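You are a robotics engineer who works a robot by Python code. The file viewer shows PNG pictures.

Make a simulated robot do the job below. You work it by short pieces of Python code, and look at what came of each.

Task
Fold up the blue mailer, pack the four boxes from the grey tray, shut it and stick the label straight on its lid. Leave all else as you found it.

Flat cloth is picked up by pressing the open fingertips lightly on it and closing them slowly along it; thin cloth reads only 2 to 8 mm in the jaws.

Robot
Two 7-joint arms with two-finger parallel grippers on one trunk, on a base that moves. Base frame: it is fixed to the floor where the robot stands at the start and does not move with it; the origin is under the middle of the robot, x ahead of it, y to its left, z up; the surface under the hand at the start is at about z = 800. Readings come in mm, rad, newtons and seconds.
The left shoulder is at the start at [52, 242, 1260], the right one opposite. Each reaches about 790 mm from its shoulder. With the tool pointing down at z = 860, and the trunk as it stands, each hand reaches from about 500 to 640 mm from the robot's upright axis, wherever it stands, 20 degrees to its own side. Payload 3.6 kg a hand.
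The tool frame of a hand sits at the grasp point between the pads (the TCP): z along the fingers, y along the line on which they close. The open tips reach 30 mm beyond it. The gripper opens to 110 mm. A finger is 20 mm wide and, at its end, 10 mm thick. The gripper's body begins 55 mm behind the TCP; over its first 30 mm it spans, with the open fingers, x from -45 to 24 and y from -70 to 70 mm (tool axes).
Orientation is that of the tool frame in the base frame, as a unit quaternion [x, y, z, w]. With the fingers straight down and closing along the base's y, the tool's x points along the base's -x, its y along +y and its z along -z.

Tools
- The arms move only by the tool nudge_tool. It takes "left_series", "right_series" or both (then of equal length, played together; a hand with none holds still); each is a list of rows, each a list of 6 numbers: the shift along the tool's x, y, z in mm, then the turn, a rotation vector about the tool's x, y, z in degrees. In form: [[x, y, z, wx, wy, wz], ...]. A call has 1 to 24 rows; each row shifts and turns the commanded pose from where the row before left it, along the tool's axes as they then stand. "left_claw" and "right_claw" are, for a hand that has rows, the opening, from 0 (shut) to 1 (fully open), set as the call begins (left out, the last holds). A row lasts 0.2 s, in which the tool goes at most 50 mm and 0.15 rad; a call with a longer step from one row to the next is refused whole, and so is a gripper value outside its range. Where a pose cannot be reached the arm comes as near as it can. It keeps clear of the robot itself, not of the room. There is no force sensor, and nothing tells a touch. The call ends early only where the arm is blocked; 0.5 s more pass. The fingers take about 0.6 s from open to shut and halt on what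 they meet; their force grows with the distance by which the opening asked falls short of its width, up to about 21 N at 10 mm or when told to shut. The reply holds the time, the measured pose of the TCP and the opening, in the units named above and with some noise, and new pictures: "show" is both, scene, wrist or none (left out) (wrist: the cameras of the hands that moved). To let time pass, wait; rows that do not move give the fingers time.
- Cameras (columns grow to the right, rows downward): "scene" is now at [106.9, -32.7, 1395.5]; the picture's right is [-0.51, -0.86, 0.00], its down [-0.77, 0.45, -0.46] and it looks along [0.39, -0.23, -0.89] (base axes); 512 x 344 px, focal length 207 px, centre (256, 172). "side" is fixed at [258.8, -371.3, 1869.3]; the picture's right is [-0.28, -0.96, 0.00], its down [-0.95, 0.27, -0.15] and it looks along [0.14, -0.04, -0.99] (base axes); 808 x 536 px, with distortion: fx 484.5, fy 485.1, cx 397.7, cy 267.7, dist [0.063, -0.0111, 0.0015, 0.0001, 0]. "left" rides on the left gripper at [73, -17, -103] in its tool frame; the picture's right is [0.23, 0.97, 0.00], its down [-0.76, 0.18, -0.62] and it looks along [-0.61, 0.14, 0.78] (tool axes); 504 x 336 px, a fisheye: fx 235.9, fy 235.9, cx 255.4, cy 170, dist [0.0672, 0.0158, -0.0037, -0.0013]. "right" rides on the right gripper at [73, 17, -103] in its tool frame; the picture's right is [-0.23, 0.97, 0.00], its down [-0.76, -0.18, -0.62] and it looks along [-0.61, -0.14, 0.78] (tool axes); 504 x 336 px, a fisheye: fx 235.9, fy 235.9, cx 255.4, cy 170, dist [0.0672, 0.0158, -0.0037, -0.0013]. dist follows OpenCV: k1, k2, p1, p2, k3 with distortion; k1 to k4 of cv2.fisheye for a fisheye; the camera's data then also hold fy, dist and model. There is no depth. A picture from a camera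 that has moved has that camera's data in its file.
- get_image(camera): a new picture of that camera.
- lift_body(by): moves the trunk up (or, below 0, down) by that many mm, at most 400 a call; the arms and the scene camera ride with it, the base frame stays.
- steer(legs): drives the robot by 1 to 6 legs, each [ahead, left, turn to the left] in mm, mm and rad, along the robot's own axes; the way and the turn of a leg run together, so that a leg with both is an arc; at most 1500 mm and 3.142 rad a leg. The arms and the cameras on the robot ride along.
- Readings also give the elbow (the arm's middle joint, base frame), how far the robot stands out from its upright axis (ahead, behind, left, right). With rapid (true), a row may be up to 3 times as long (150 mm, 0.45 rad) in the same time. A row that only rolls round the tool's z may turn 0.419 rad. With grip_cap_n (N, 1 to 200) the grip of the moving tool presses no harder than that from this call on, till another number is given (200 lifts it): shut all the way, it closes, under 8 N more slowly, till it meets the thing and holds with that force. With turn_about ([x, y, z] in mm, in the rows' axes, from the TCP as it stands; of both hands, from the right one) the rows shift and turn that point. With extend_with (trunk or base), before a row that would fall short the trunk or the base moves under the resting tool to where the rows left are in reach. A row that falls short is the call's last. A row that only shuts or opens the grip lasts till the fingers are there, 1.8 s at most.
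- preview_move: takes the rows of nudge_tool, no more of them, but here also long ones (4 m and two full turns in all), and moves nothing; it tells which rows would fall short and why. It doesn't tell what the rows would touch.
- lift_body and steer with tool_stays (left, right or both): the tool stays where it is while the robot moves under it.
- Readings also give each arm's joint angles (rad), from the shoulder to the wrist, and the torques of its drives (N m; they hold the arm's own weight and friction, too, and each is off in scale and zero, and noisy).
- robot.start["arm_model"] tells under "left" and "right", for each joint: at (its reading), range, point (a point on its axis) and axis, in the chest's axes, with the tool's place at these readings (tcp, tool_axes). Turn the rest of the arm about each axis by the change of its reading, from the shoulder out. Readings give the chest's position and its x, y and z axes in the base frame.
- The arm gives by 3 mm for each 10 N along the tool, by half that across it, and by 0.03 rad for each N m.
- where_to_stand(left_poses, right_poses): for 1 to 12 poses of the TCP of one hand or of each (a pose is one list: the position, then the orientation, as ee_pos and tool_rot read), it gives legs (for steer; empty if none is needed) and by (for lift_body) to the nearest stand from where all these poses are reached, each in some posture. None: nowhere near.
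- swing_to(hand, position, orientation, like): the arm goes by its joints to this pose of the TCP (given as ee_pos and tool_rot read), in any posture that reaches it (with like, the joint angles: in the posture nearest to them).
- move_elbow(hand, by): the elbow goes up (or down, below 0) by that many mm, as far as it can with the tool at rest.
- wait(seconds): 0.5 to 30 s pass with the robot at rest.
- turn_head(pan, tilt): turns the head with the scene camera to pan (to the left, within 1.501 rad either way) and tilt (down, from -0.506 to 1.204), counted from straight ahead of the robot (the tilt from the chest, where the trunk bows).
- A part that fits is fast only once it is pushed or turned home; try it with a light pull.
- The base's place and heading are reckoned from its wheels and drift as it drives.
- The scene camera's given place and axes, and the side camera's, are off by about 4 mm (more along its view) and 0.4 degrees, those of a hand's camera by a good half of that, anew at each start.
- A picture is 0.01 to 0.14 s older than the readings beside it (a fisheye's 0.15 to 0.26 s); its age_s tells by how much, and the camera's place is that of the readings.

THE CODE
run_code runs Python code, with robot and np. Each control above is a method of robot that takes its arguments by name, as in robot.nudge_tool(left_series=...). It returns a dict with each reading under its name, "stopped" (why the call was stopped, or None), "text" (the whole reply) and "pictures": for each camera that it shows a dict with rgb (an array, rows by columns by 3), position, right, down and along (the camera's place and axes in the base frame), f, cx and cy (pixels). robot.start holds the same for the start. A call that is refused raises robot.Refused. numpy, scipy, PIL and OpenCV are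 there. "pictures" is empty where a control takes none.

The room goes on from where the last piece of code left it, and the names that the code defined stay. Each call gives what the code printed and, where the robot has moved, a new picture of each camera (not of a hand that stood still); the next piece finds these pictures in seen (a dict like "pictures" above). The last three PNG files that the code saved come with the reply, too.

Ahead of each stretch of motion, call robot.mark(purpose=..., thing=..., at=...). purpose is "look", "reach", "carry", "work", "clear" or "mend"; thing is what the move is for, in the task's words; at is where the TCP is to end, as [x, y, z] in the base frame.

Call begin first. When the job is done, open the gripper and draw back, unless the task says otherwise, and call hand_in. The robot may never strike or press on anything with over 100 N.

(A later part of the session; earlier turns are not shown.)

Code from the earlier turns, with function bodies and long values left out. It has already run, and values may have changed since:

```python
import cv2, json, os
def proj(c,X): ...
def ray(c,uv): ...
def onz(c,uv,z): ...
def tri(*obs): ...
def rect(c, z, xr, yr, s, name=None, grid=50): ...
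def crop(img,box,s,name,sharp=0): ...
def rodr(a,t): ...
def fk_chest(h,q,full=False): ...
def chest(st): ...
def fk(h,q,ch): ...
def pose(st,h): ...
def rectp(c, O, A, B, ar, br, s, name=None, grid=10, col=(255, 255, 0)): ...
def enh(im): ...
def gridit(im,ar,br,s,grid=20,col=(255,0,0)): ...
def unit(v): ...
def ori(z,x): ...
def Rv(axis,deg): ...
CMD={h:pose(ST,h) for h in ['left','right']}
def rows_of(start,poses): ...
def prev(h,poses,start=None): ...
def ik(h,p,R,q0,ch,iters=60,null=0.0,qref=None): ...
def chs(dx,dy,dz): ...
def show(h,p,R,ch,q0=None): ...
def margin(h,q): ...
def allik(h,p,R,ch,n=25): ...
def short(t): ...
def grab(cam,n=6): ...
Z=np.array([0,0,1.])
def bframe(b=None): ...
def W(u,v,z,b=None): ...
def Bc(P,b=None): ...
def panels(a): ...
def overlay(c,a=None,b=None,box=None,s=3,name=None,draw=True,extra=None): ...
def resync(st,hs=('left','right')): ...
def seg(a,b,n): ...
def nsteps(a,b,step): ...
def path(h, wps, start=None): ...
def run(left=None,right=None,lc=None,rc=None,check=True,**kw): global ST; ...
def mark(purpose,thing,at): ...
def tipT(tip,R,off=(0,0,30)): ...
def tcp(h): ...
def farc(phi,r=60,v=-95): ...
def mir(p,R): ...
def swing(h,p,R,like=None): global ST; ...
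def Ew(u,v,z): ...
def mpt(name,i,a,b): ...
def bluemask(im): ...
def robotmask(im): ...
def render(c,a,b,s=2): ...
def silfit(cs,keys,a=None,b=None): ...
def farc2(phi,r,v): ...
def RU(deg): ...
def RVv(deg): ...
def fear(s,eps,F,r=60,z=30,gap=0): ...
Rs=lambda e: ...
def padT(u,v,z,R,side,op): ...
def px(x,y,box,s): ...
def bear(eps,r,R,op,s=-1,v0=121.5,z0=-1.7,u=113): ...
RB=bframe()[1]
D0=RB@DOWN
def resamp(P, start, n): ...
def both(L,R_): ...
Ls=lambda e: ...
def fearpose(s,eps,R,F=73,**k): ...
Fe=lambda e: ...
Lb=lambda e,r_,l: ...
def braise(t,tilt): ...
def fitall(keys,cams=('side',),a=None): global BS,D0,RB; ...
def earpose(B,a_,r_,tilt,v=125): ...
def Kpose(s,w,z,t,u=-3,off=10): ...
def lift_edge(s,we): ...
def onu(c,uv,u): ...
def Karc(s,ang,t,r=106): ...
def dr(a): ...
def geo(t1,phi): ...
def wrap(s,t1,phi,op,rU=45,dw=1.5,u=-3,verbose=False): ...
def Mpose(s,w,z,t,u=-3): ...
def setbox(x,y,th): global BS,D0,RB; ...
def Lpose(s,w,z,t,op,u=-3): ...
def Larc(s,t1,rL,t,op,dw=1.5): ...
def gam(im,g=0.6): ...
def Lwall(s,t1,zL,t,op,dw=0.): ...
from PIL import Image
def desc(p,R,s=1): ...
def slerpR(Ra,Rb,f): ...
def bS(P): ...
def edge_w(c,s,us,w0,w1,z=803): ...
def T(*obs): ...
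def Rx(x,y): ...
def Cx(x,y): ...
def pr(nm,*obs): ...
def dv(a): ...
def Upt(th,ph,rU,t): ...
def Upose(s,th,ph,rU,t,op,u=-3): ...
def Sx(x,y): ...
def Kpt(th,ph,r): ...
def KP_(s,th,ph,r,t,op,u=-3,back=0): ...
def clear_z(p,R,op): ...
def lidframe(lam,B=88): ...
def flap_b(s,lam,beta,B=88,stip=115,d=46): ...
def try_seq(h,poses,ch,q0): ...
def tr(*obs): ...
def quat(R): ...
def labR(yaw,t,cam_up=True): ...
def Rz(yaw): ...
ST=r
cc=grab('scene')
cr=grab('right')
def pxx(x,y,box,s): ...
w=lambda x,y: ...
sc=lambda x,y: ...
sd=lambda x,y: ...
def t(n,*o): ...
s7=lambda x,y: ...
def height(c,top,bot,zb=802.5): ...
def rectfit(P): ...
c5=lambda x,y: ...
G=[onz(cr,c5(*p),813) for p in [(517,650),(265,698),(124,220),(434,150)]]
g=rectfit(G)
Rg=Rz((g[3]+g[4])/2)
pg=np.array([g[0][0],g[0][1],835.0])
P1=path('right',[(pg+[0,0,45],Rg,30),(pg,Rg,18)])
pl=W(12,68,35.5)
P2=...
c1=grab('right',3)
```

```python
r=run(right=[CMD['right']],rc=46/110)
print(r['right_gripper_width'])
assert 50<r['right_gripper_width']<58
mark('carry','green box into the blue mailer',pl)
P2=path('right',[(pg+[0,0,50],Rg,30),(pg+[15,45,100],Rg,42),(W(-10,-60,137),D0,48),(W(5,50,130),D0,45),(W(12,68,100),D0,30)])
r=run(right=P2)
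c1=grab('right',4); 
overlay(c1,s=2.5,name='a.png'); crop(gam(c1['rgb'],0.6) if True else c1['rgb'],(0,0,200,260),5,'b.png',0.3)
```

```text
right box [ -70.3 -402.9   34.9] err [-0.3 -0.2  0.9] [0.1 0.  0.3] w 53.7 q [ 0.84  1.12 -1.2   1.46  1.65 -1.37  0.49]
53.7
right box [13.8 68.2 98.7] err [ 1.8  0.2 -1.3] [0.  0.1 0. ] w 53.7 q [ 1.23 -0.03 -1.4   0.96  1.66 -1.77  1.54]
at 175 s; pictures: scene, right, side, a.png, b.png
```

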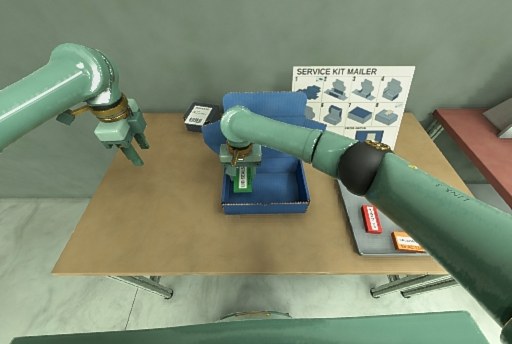

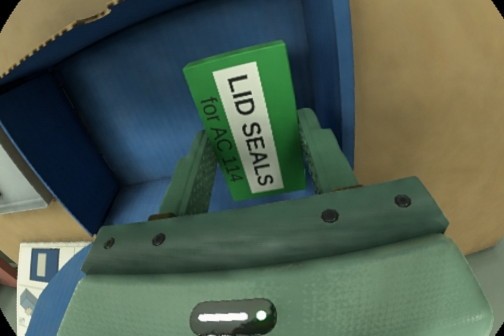

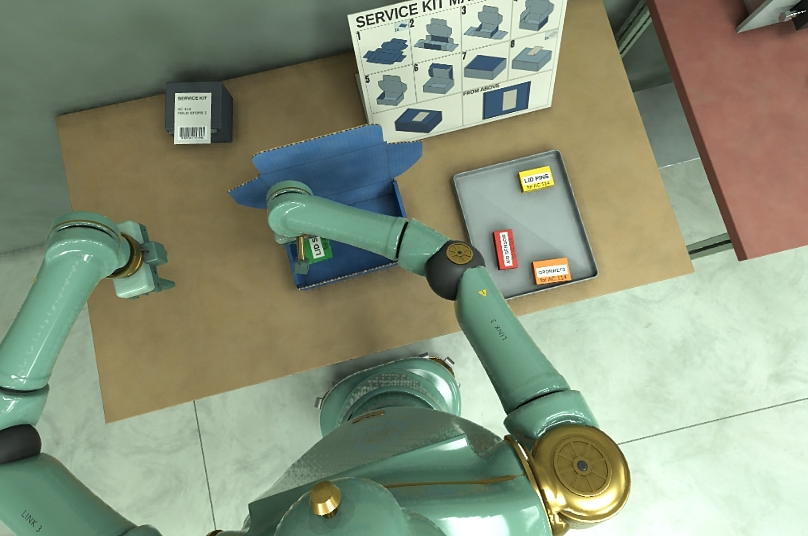

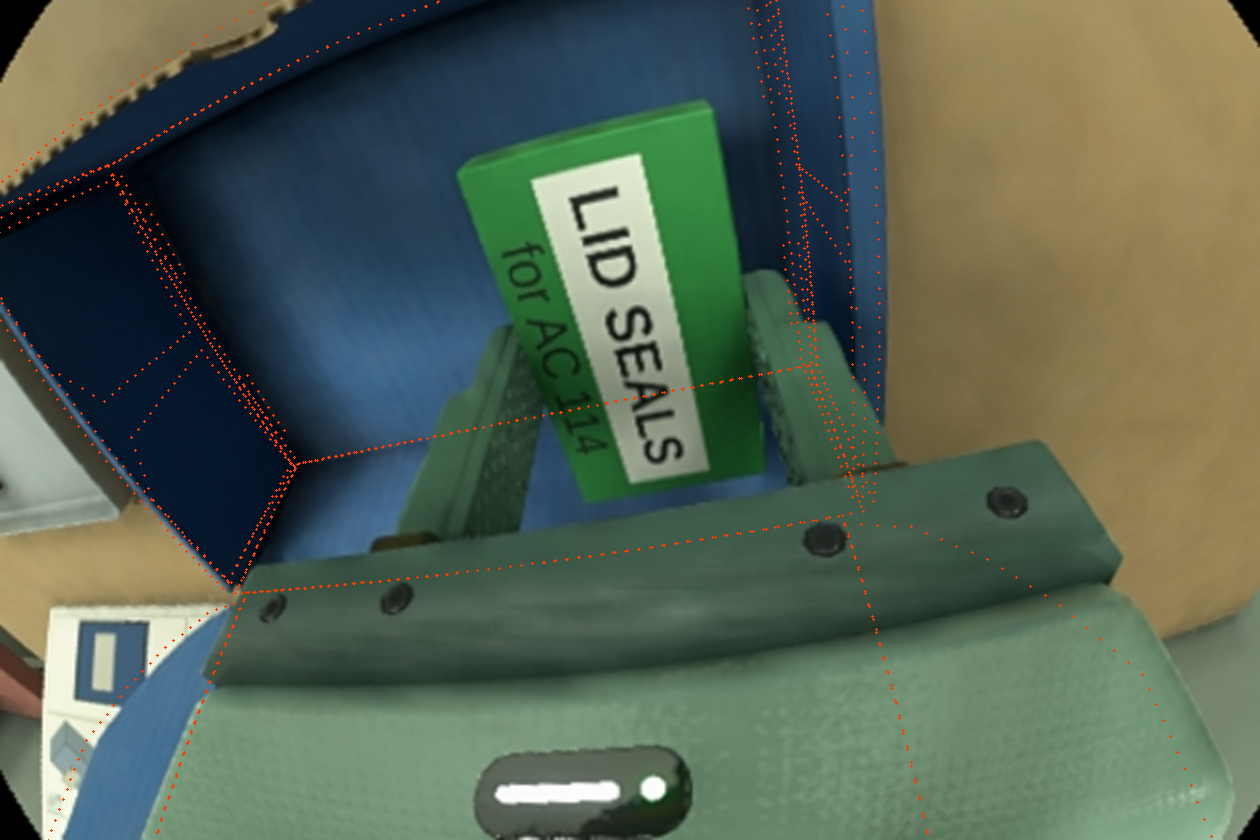

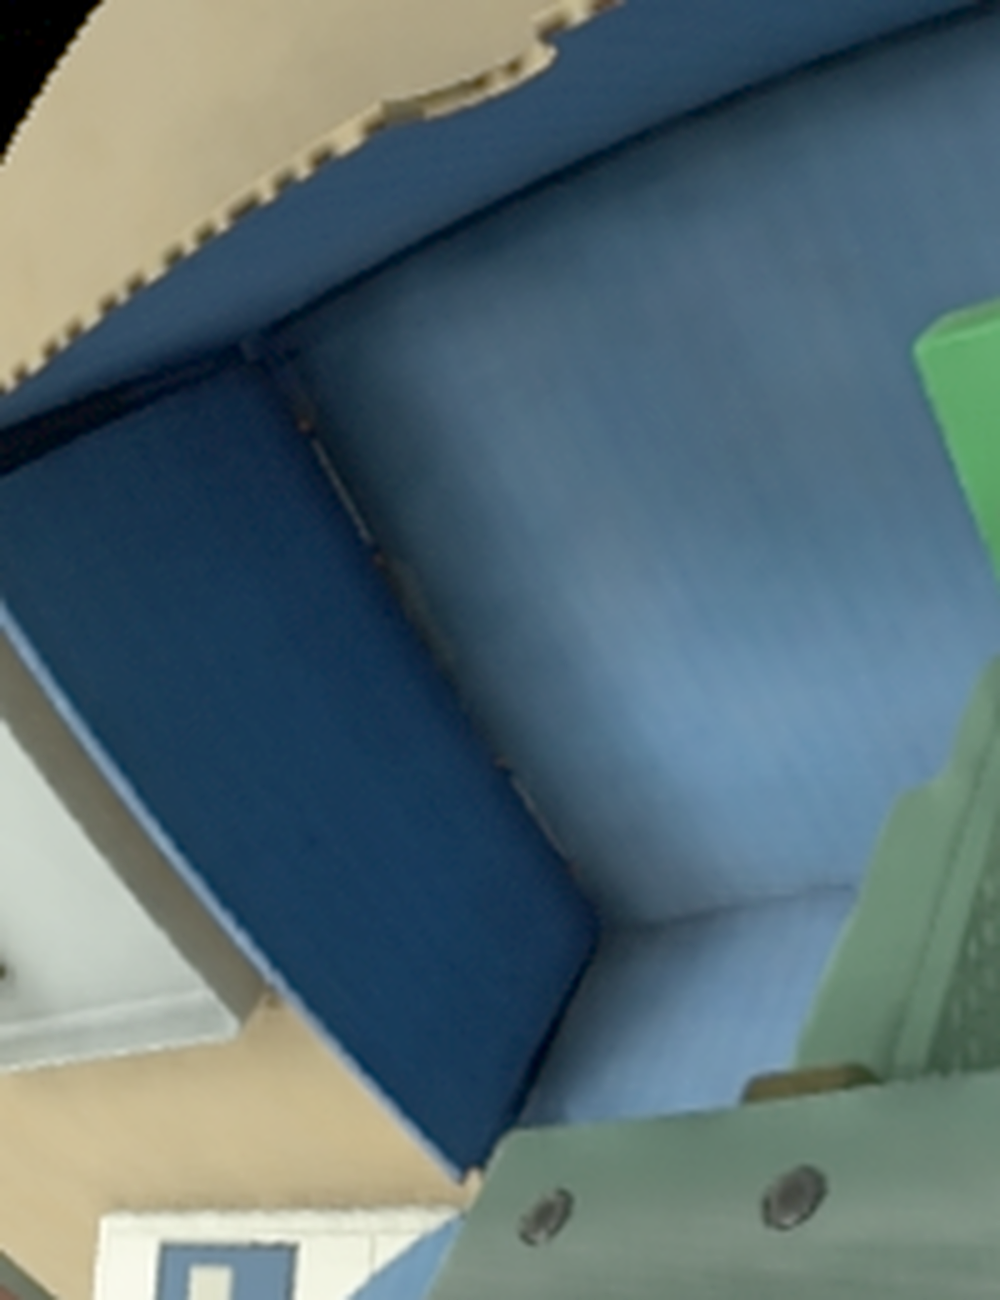

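```python
cA=grab('right',12)
pl=W(11,68,36.0)
r=run(right=path('right',[(W(11,68,50),D0,25),(pl,D0,8)]))
cB=grab('right',12)
def foot(c,s,name,g=0.5):
    o,R=bframe()
    im=rectp(dict(c,rgb=gam(c['rgb'],g)),W(0,0,1.5),R[:,0],s*R[:,1],(-90,90),(95,150),7,None,0)
    return im
Image.fromarray(np.vstack([foot(cA,-1,''),foot(cB,-1,'')])).save('a.png')
```

```text
right box [10.9 69.7 33.7] err [-0.   1.7 -2.3] [0.  0.2 0. ] w 53.7 q [ 1.13 -0.11 -1.42  0.76  1.52 -1.59  1.37]
at 176 s; pictures: scene, right, side, a.png
```

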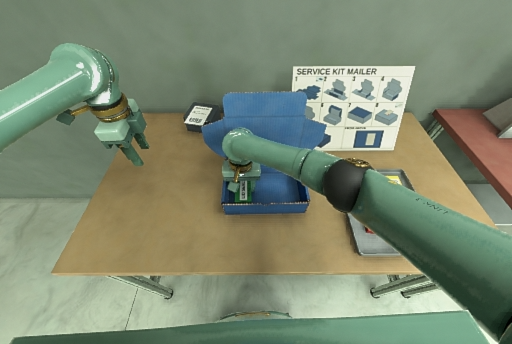

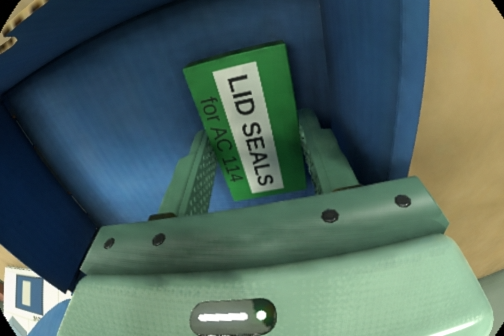

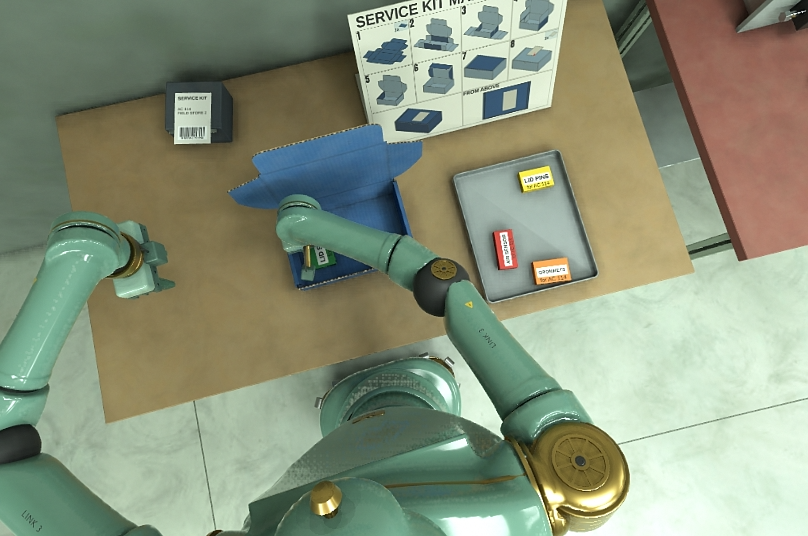

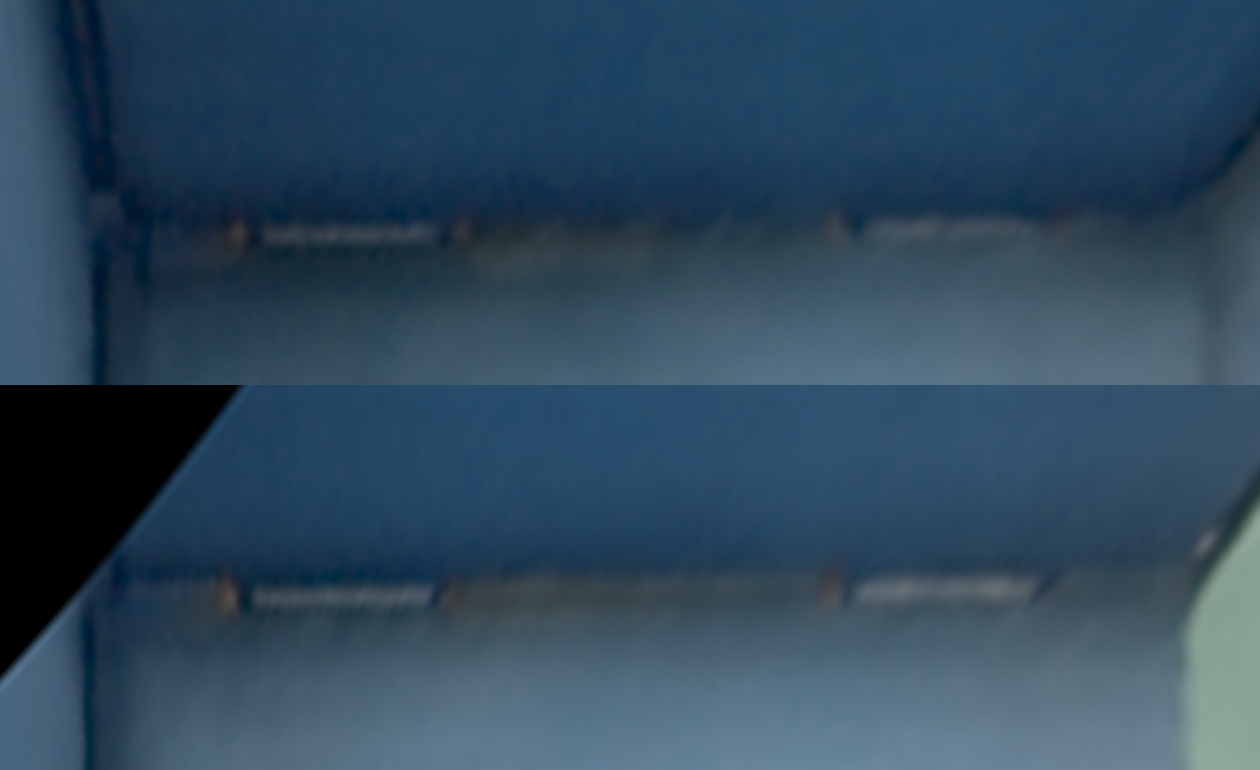

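```python
mark('clear','green box',W(11,-50,125))
r=run(right=[CMD['right']],rc=64/110)
r=run(right=path('right',[(W(11,66,85),D0,30),(W(8,30,120),D0,40),(W(0,-70,122),D0,45)]))
cC=grab('right',12)
Image.fromarray(np.vstack([foot(cA,-1,''),foot(cC,1,''),foot(cC,-1,'')])).save('a.png')
overlay(cC,s=2.5,name='b.png',draw=False)
```

```text
right box [11.3 69.5 34.1] err [ 0.3  1.5 -1.9] [0.1 0.2 0. ] w 63.8 q [ 1.13 -0.11 -1.42  0.75  1.53 -1.59  1.37]
right box [ -0.2 -71.3 122.3] err [-0.2 -1.3  0.3] [0.1 0.2 0. ] w 63.8 q [ 1.21  0.43 -1.37  1.46  1.76 -1.85  1.59]
at 179 s; pictures: scene, right, side, a.png, b.png
```

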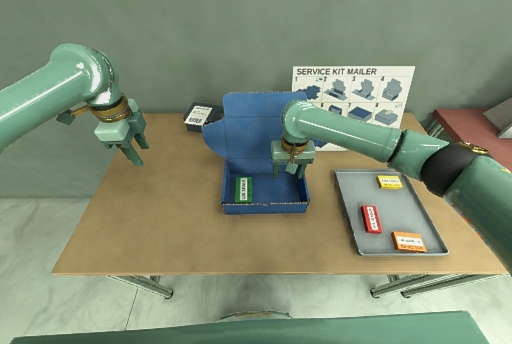

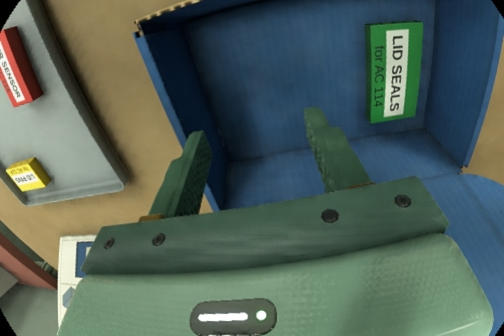

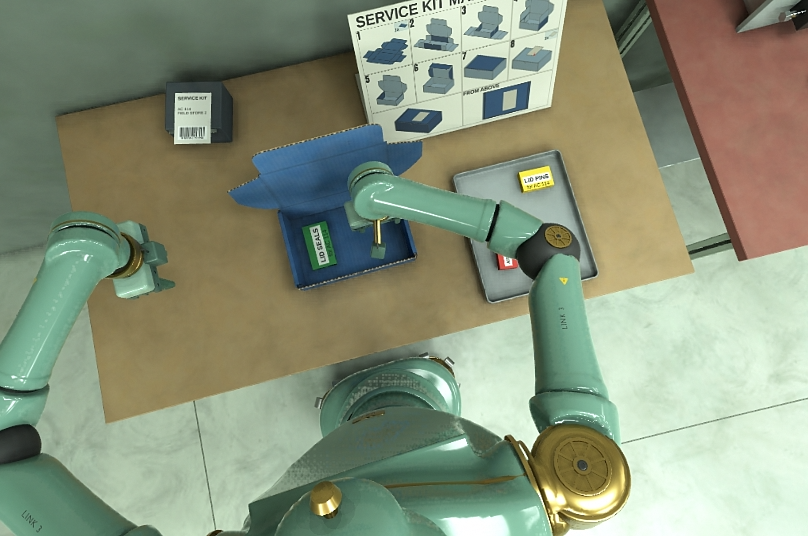

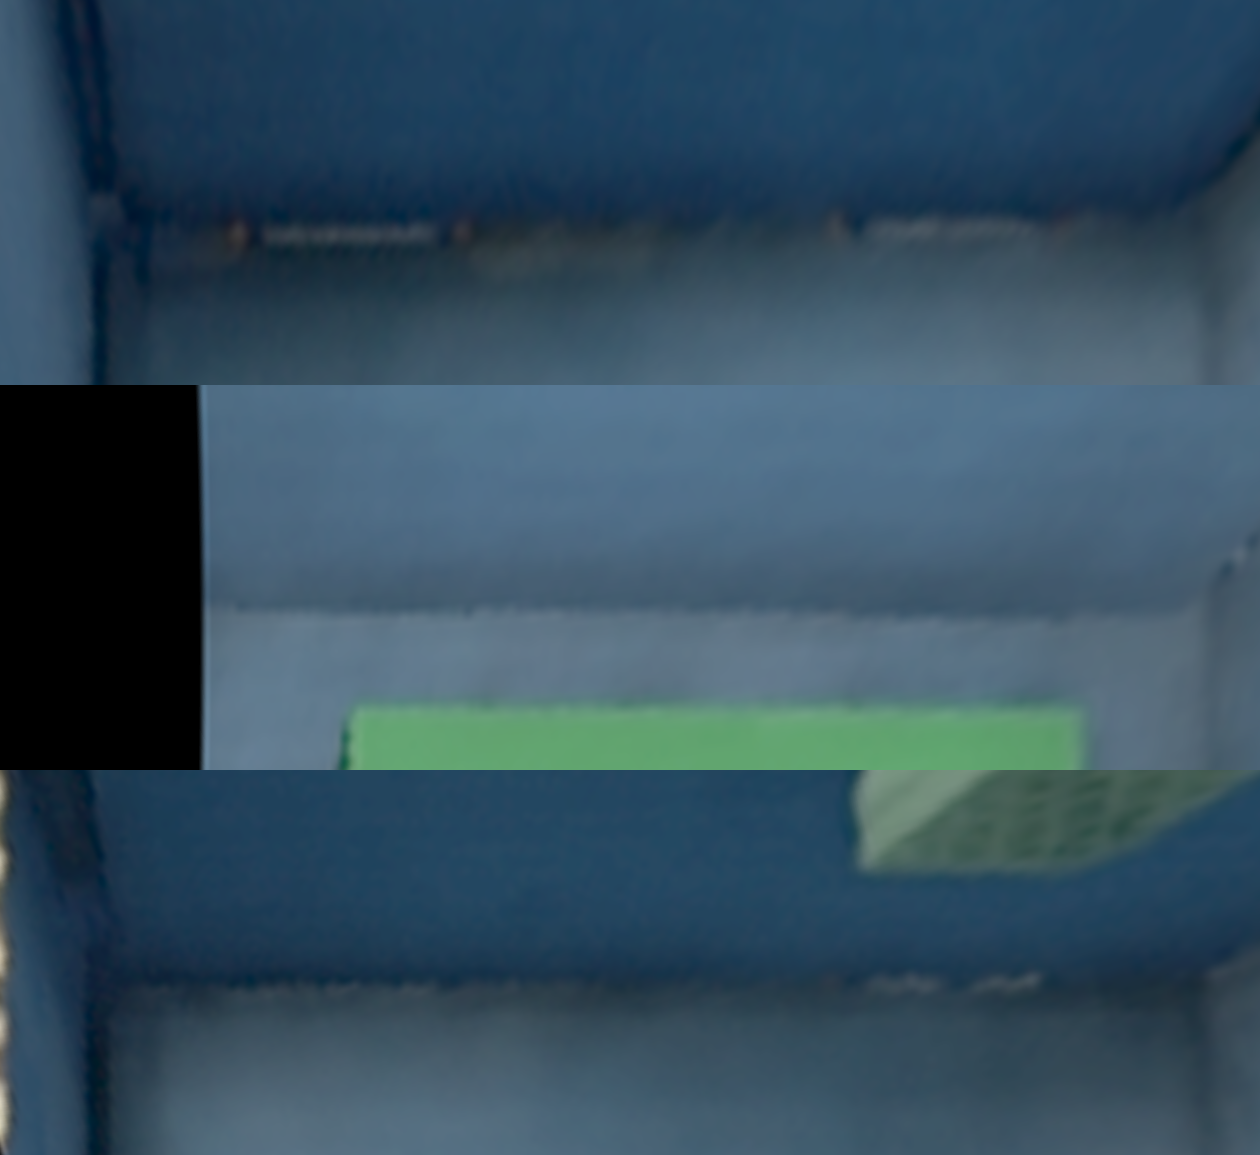

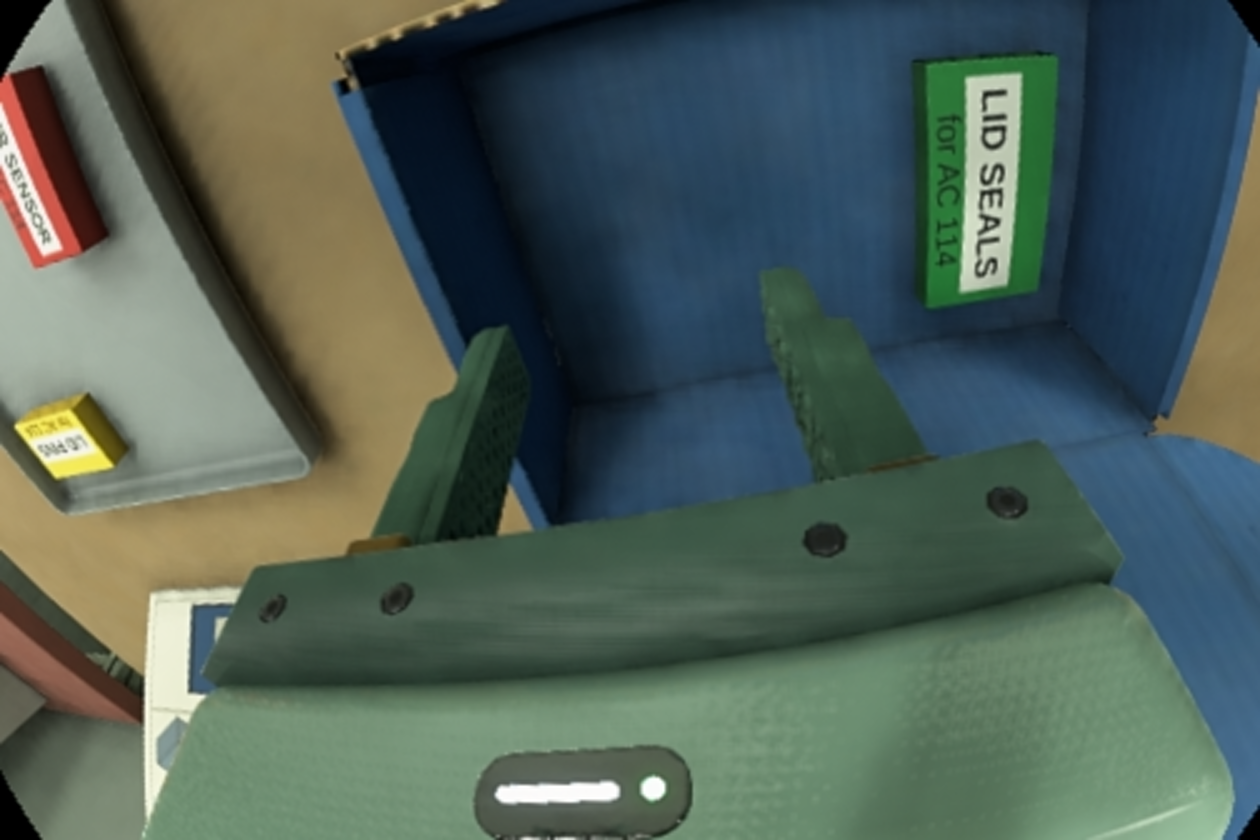

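```python
o,R=bframe()
im=rectp(dict(cC,rgb=gam(cC['rgb'],0.6)),W(0,0,79),R[:,0],R[:,1],(-100,100),(-145,-100),6,None,10)
im2=rectp(dict(cC,rgb=gam(cC['rgb'],0.6)),W(0,0,79),R[:,0],R[:,1],(-100,100),(100,145),6,None,10)
im3=rectp(dict(cA,rgb=gam(cA['rgb'],0.6)),W(0,0,79),R[:,0],R[:,1],(-100,100),(100,145),6,None,10)
Image.fromarray(np.vstack([im,im2,im3])).save('a.png')
```

```text
at 179 s; pictures: a.png
```

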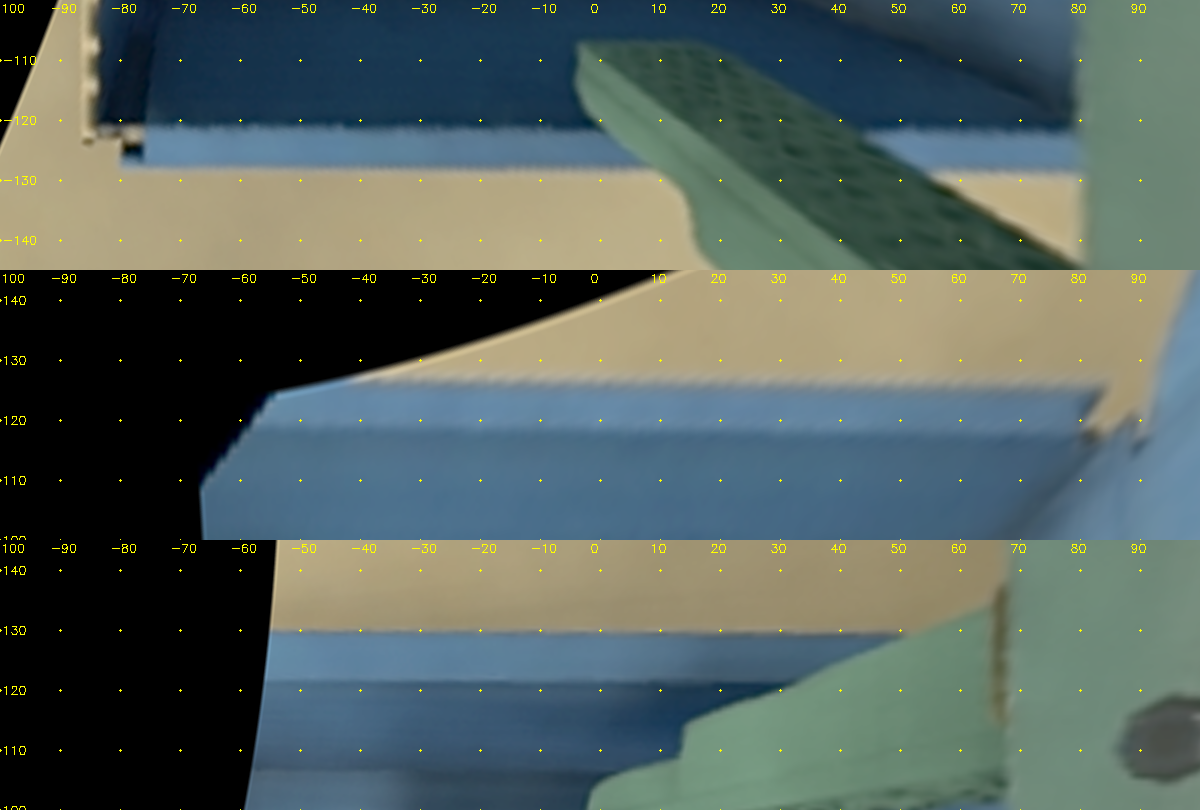

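```python
Rt=Rv(RB[:,0],-4)@D0
print((RB.T@Rt[:,2]).round(3))
pt=W(0,-124.7,54)
mark('mend','right inner wall of the blue mailer: seat its tabs',pt-[0,0,14])
r=run(right=path('right',[(W(0,-121,120),Rt,35),(W(0,-122.5,85),Rt,25),(pt,Rt,18)]),rc=34/110)
c2=grab('right',3); overlay(c2,s=2.5,name='a.png',draw=False)
```

```text
[ 0.    -0.07  -0.998]
right box [  -0.3 -124.2   54. ] err [-0.3  0.5  0. ] [-0.   0.2  0.2] w 33.5 q [ 1.1   0.48 -1.39  1.36  1.6  -1.74  1.44]
at 181 s; pictures: scene, right, side, a.png
```

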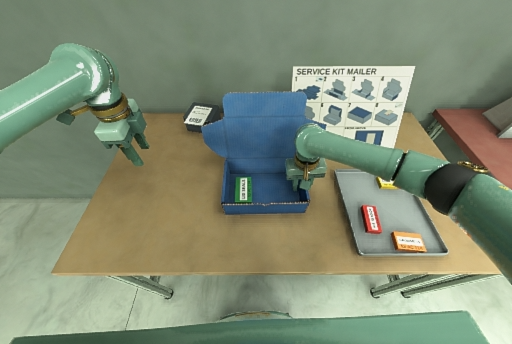

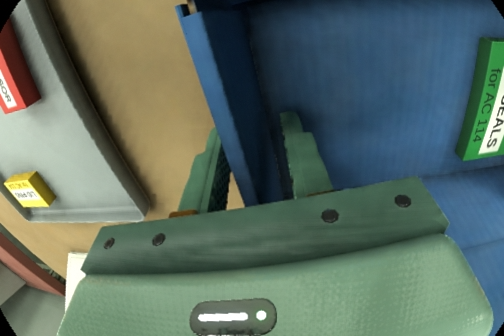

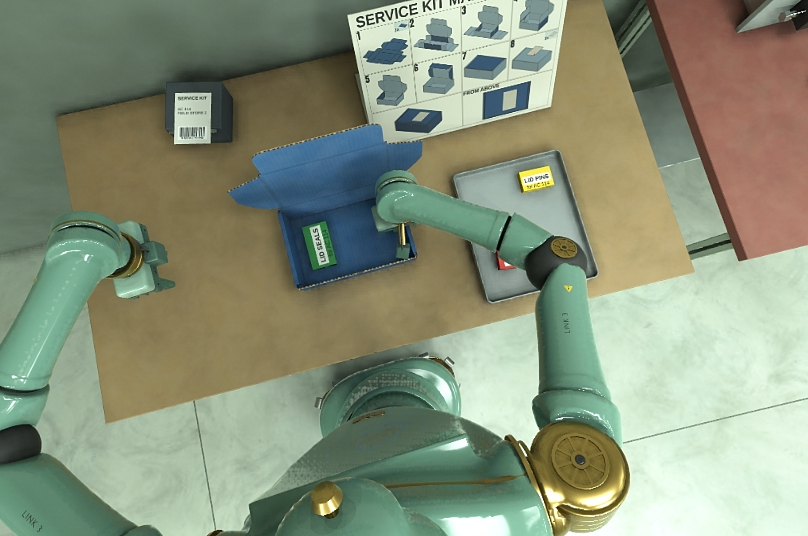

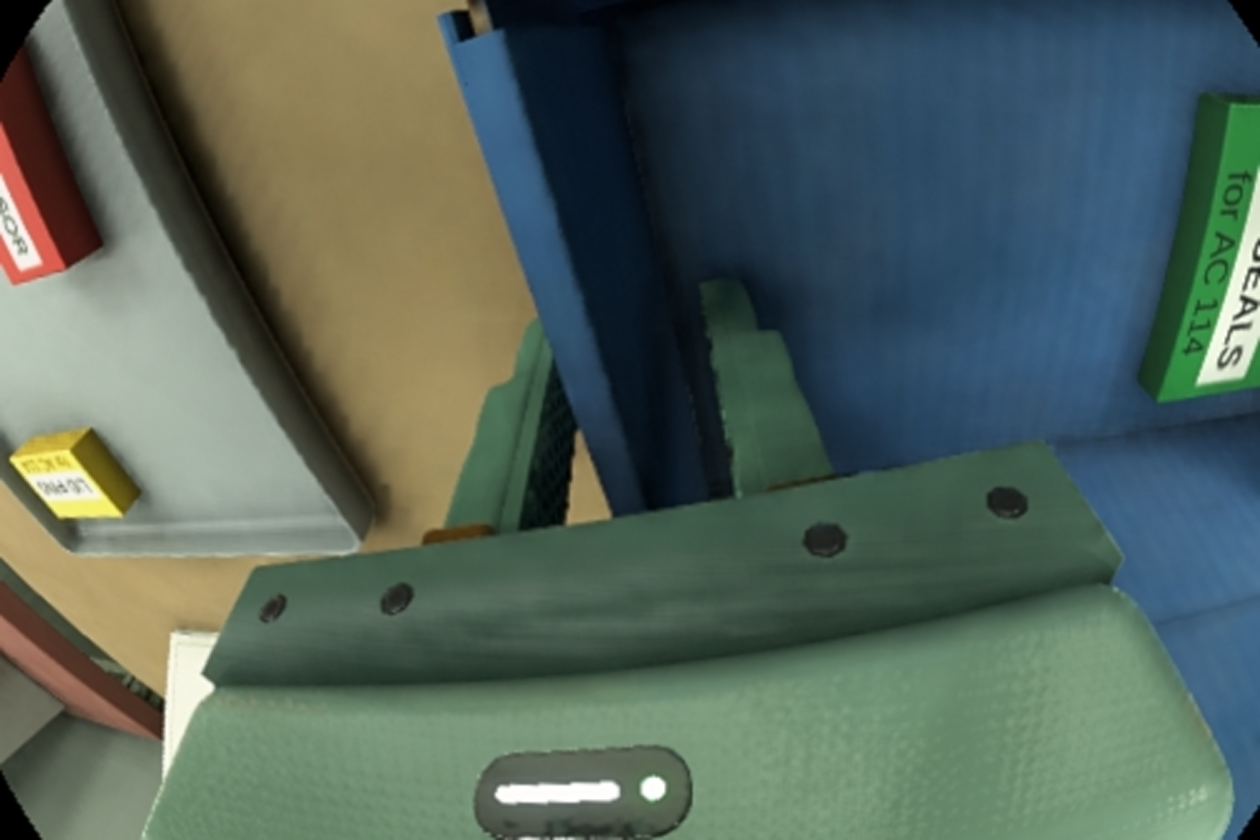

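```python
r=run(right=[CMD['right']],rc=0,grip_cap_n=13)
c3=grab('right',6)
r=run(right=path('right',[(pt-[0,0,8],Rt,4)]))
c4=grab('right',6)
a=cv2.resize(gam(c3['rgb'],0.6)[0:220,160:320],None,fx=4,fy=4,interpolation=cv2.INTER_CUBIC); b=cv2.resize(gam(c4['rgb'],0.6)[0:220,160:320],None,fx=4,fy=4,interpolation=cv2.INTER_CUBIC)
Image.fromarray(np.hstack([a,b])).save('a.png')
```

```text
right box [  -1.4 -122.7   55.2] err [-1.4  2.   1.2] [ 1.  -0.  -0.1] w 11.0 q [ 1.1   0.49 -1.38  1.37  1.6  -1.72  1.43]
right box [  -1.9 -123.9   51.2] err [-1.9  0.8  5.2] [ 1.1 -0.   0. ] w 11.0 q [ 1.09  0.48 -1.38  1.36  1.59 -1.71  1.42]
at 183 s; pictures: scene, right, side, a.png
```

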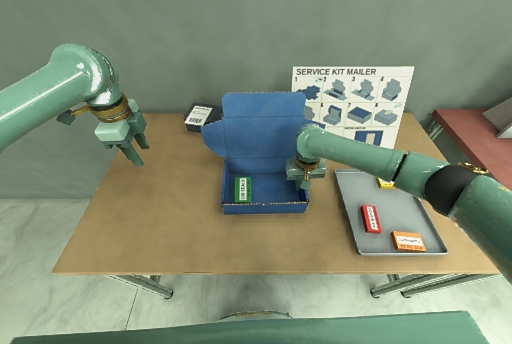

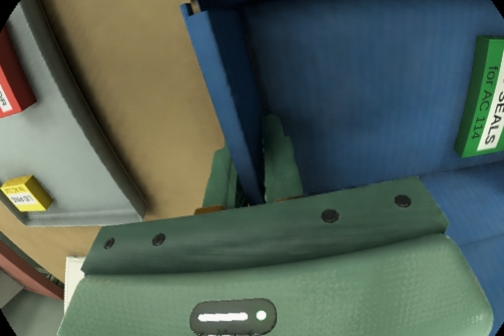

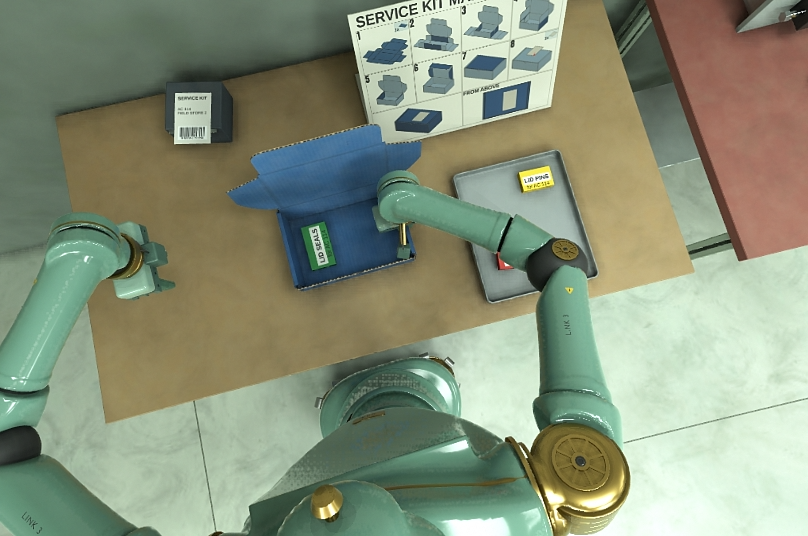

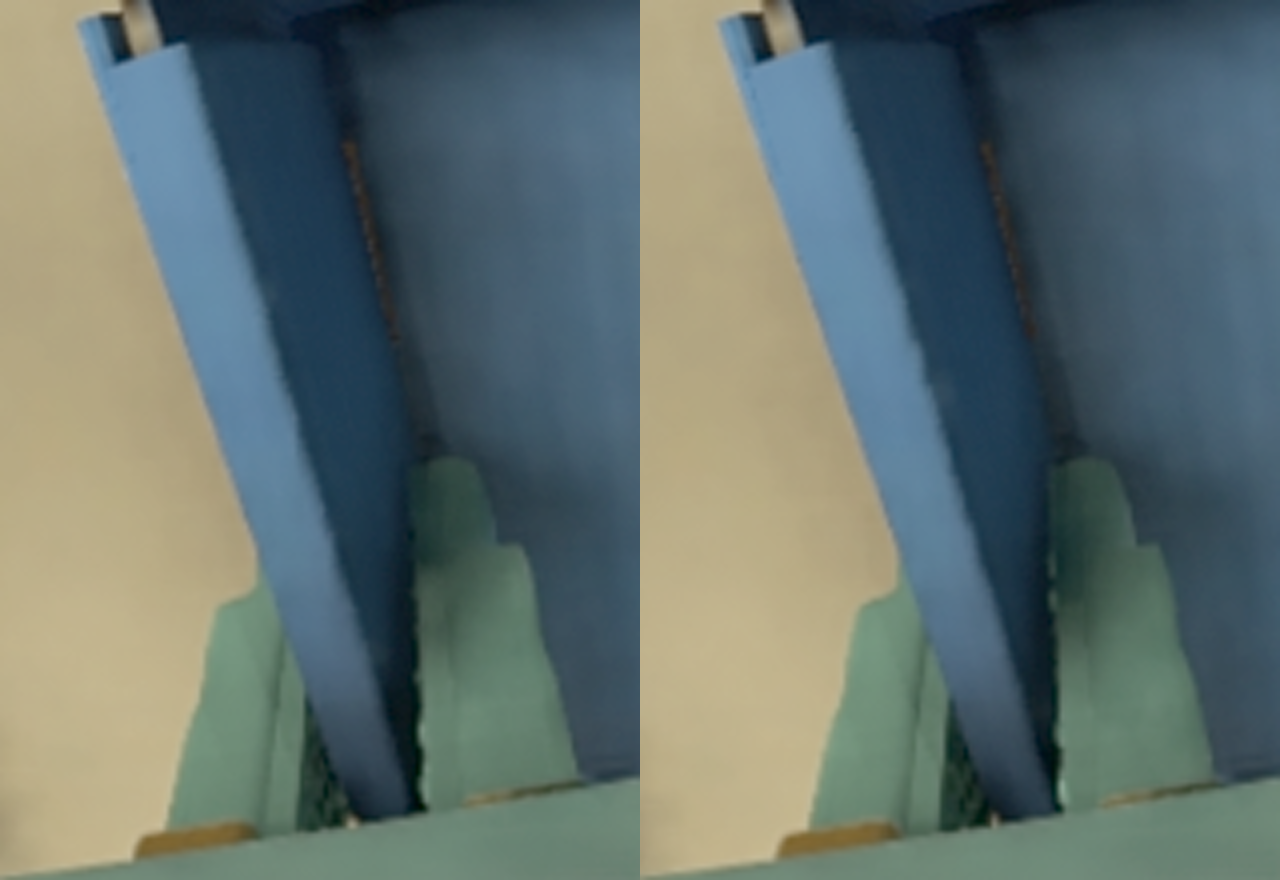

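```python
r=run(right=path('right',[(pt-[0,0,16],Rt,3)]))
c5_=grab('right',6)
a=cv2.resize(gam(c4['rgb'],0.6)[0:220,160:320],None,fx=4,fy=4,interpolation=cv2.INTER_CUBIC); b=cv2.resize(gam(c5_['rgb'],0.6)[0:220,160:320],None,fx=4,fy=4,interpolation=cv2.INTER_CUBIC)
Image.fromarray(np.hstack([a,b])).save('a.png')
```

```text
right box [-1.000e-01 -1.232e+02  4.560e+01] err [-0.1  1.5  7.6] [ 1.4 -0.3  0. ] w 11.0 q [ 1.08  0.48 -1.38  1.34  1.57 -1.69  1.4 ]
at 184 s; pictures: scene, right, side, a.png
```

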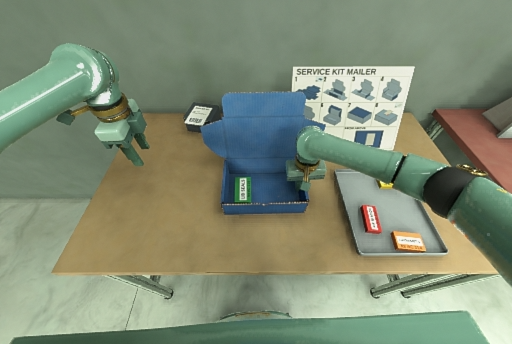

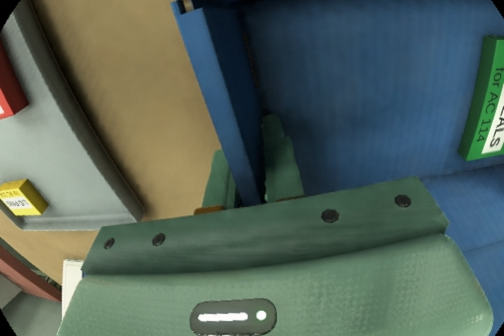

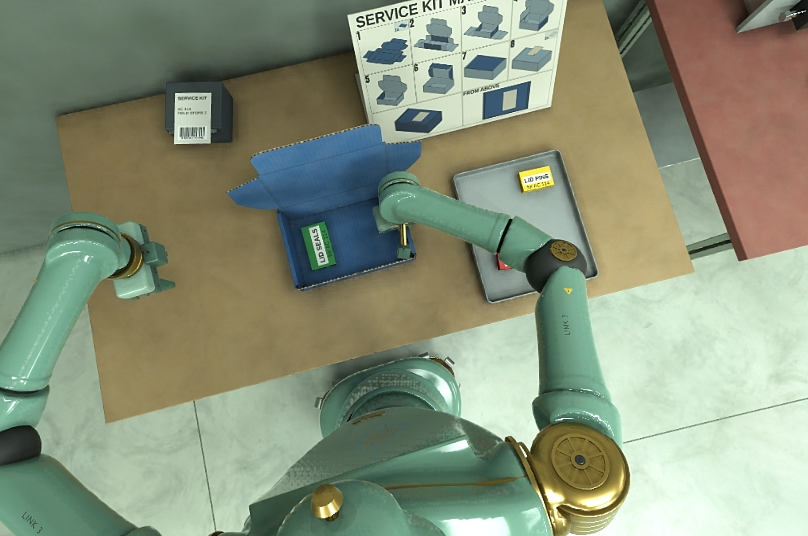

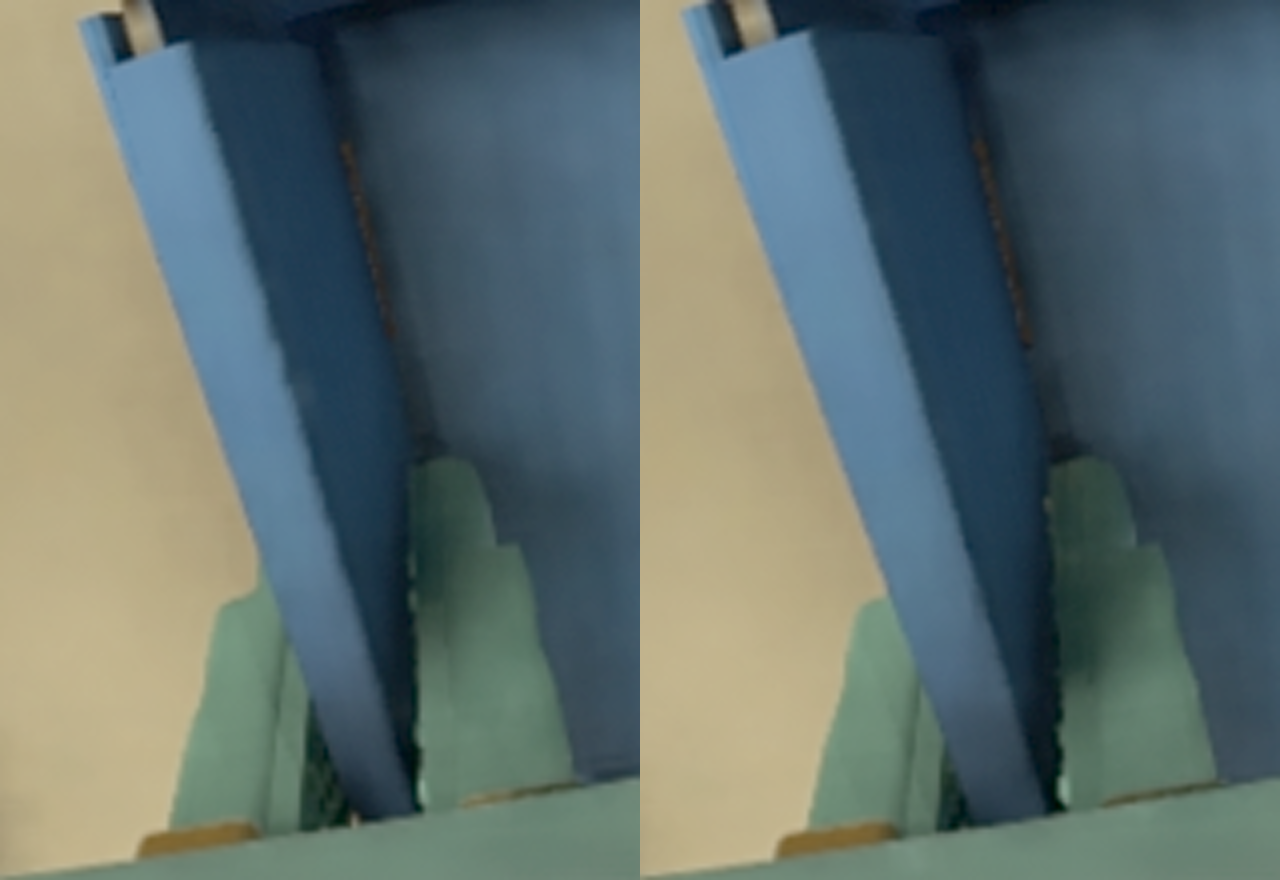

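```python
r=run(right=path('right',[(pt-[0,0,16],Rt,3)]*1+[(pt-[0,0,25],Rt,3)]),rc=0,grip_cap_n=200)
c6=grab('right',6)
a=cv2.resize(gam(c5_['rgb'],0.6)[0:220,160:320],None,fx=4,fy=4,interpolation=cv2.INTER_CUBIC); b=cv2.resize(gam(c6['rgb'],0.6)[0:220,160:320],None,fx=4,fy=4,interpolation=cv2.INTER_CUBIC)
Image.fromarray(np.hstack([a,b])).save('a.png')
```

```text
right box [   0.7 -122.7   41.2] err [ 0.7  2.  12.2] [ 2.3 -0.7 -0.2] w 9.9 q [ 1.07  0.48 -1.37  1.33  1.55 -1.66  1.37]
at 185 s; pictures: scene, right, side, a.png
```

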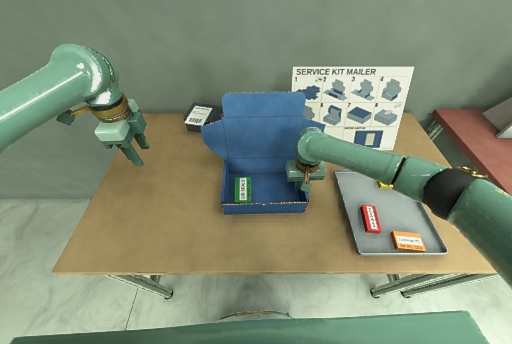

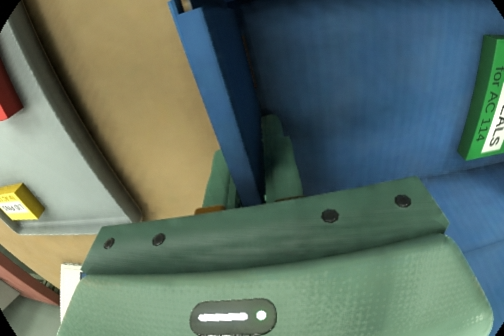

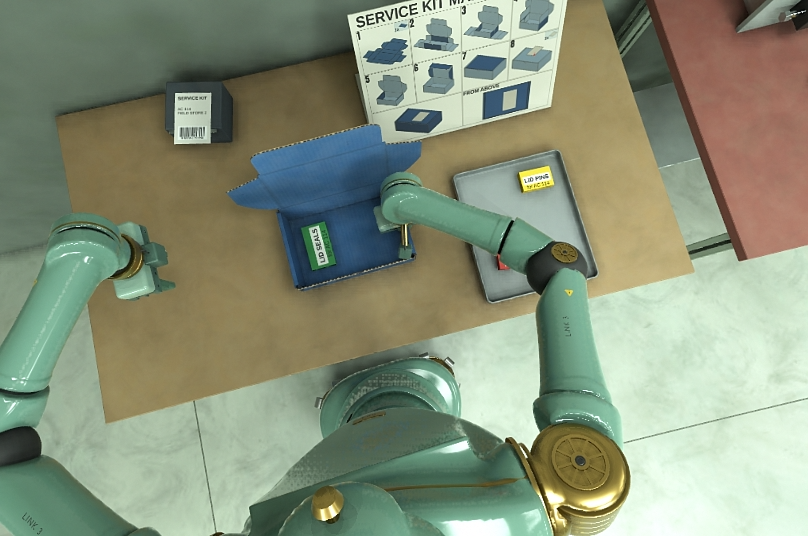

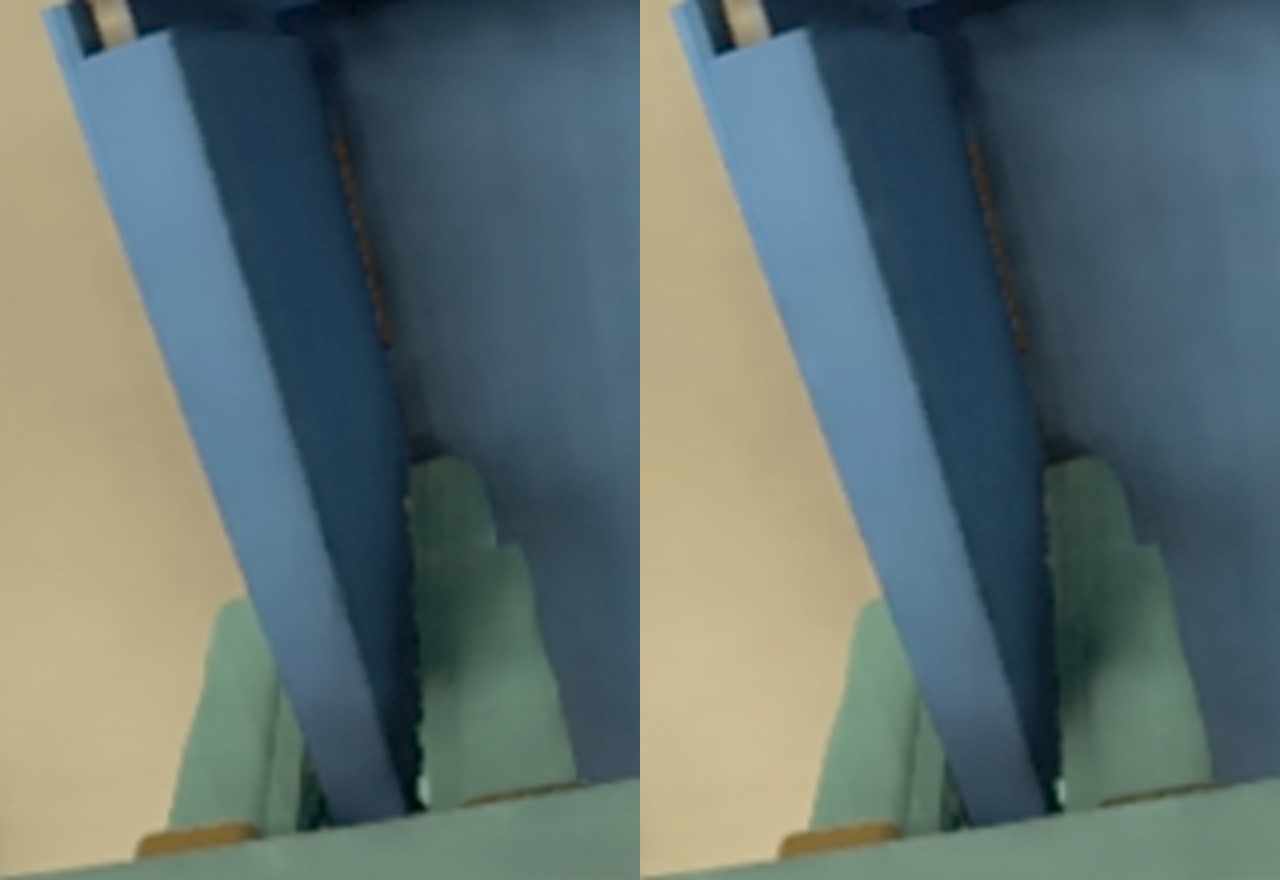

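```python
r=run(right=path('right',[(pt-[0,0,15.5],Rt,10)]))
mark('clear','right wall of the blue mailer',W(0,-85,122))
r=run(right=[CMD['right']],rc=40/110)
r=run(right=path('right',[(W(0,-122,90),Rt,30),(W(0,-115,118),D0,30),(W(0,-70,122),D0,45)]))
cD=grab('right',12)
Image.fromarray(np.vstack([foot(cC,-1,''),foot(cD,-1,''),foot(cD,1,'')])).save('a.png')
overlay(cD,s=2.5,name='b.png',draw=False)
```

```text
right box [   0.8 -122.7   41.2] err [0.8 2.  2.7] [ 2.2 -0.7 -0.2] w 9.9 q [ 1.07  0.48 -1.37  1.34  1.55 -1.66  1.38]
right box [   0.9 -123.8   38.2] err [ 0.9  0.9 -0.3] [ 0.2 -0.  -0.1] w 39.6 q [ 1.08  0.46 -1.39  1.32  1.55 -1.69  1.4 ]
right box [ -1.1 -69.9 121. ] err [-1.1  0.1 -1. ] [-0.2  0.  -0.1] w 39.6 q [ 1.21  0.43 -1.37  1.46  1.75 -1.85  1.6 ]
at 187 s; pictures: scene, right, side, a.png, b.png
```

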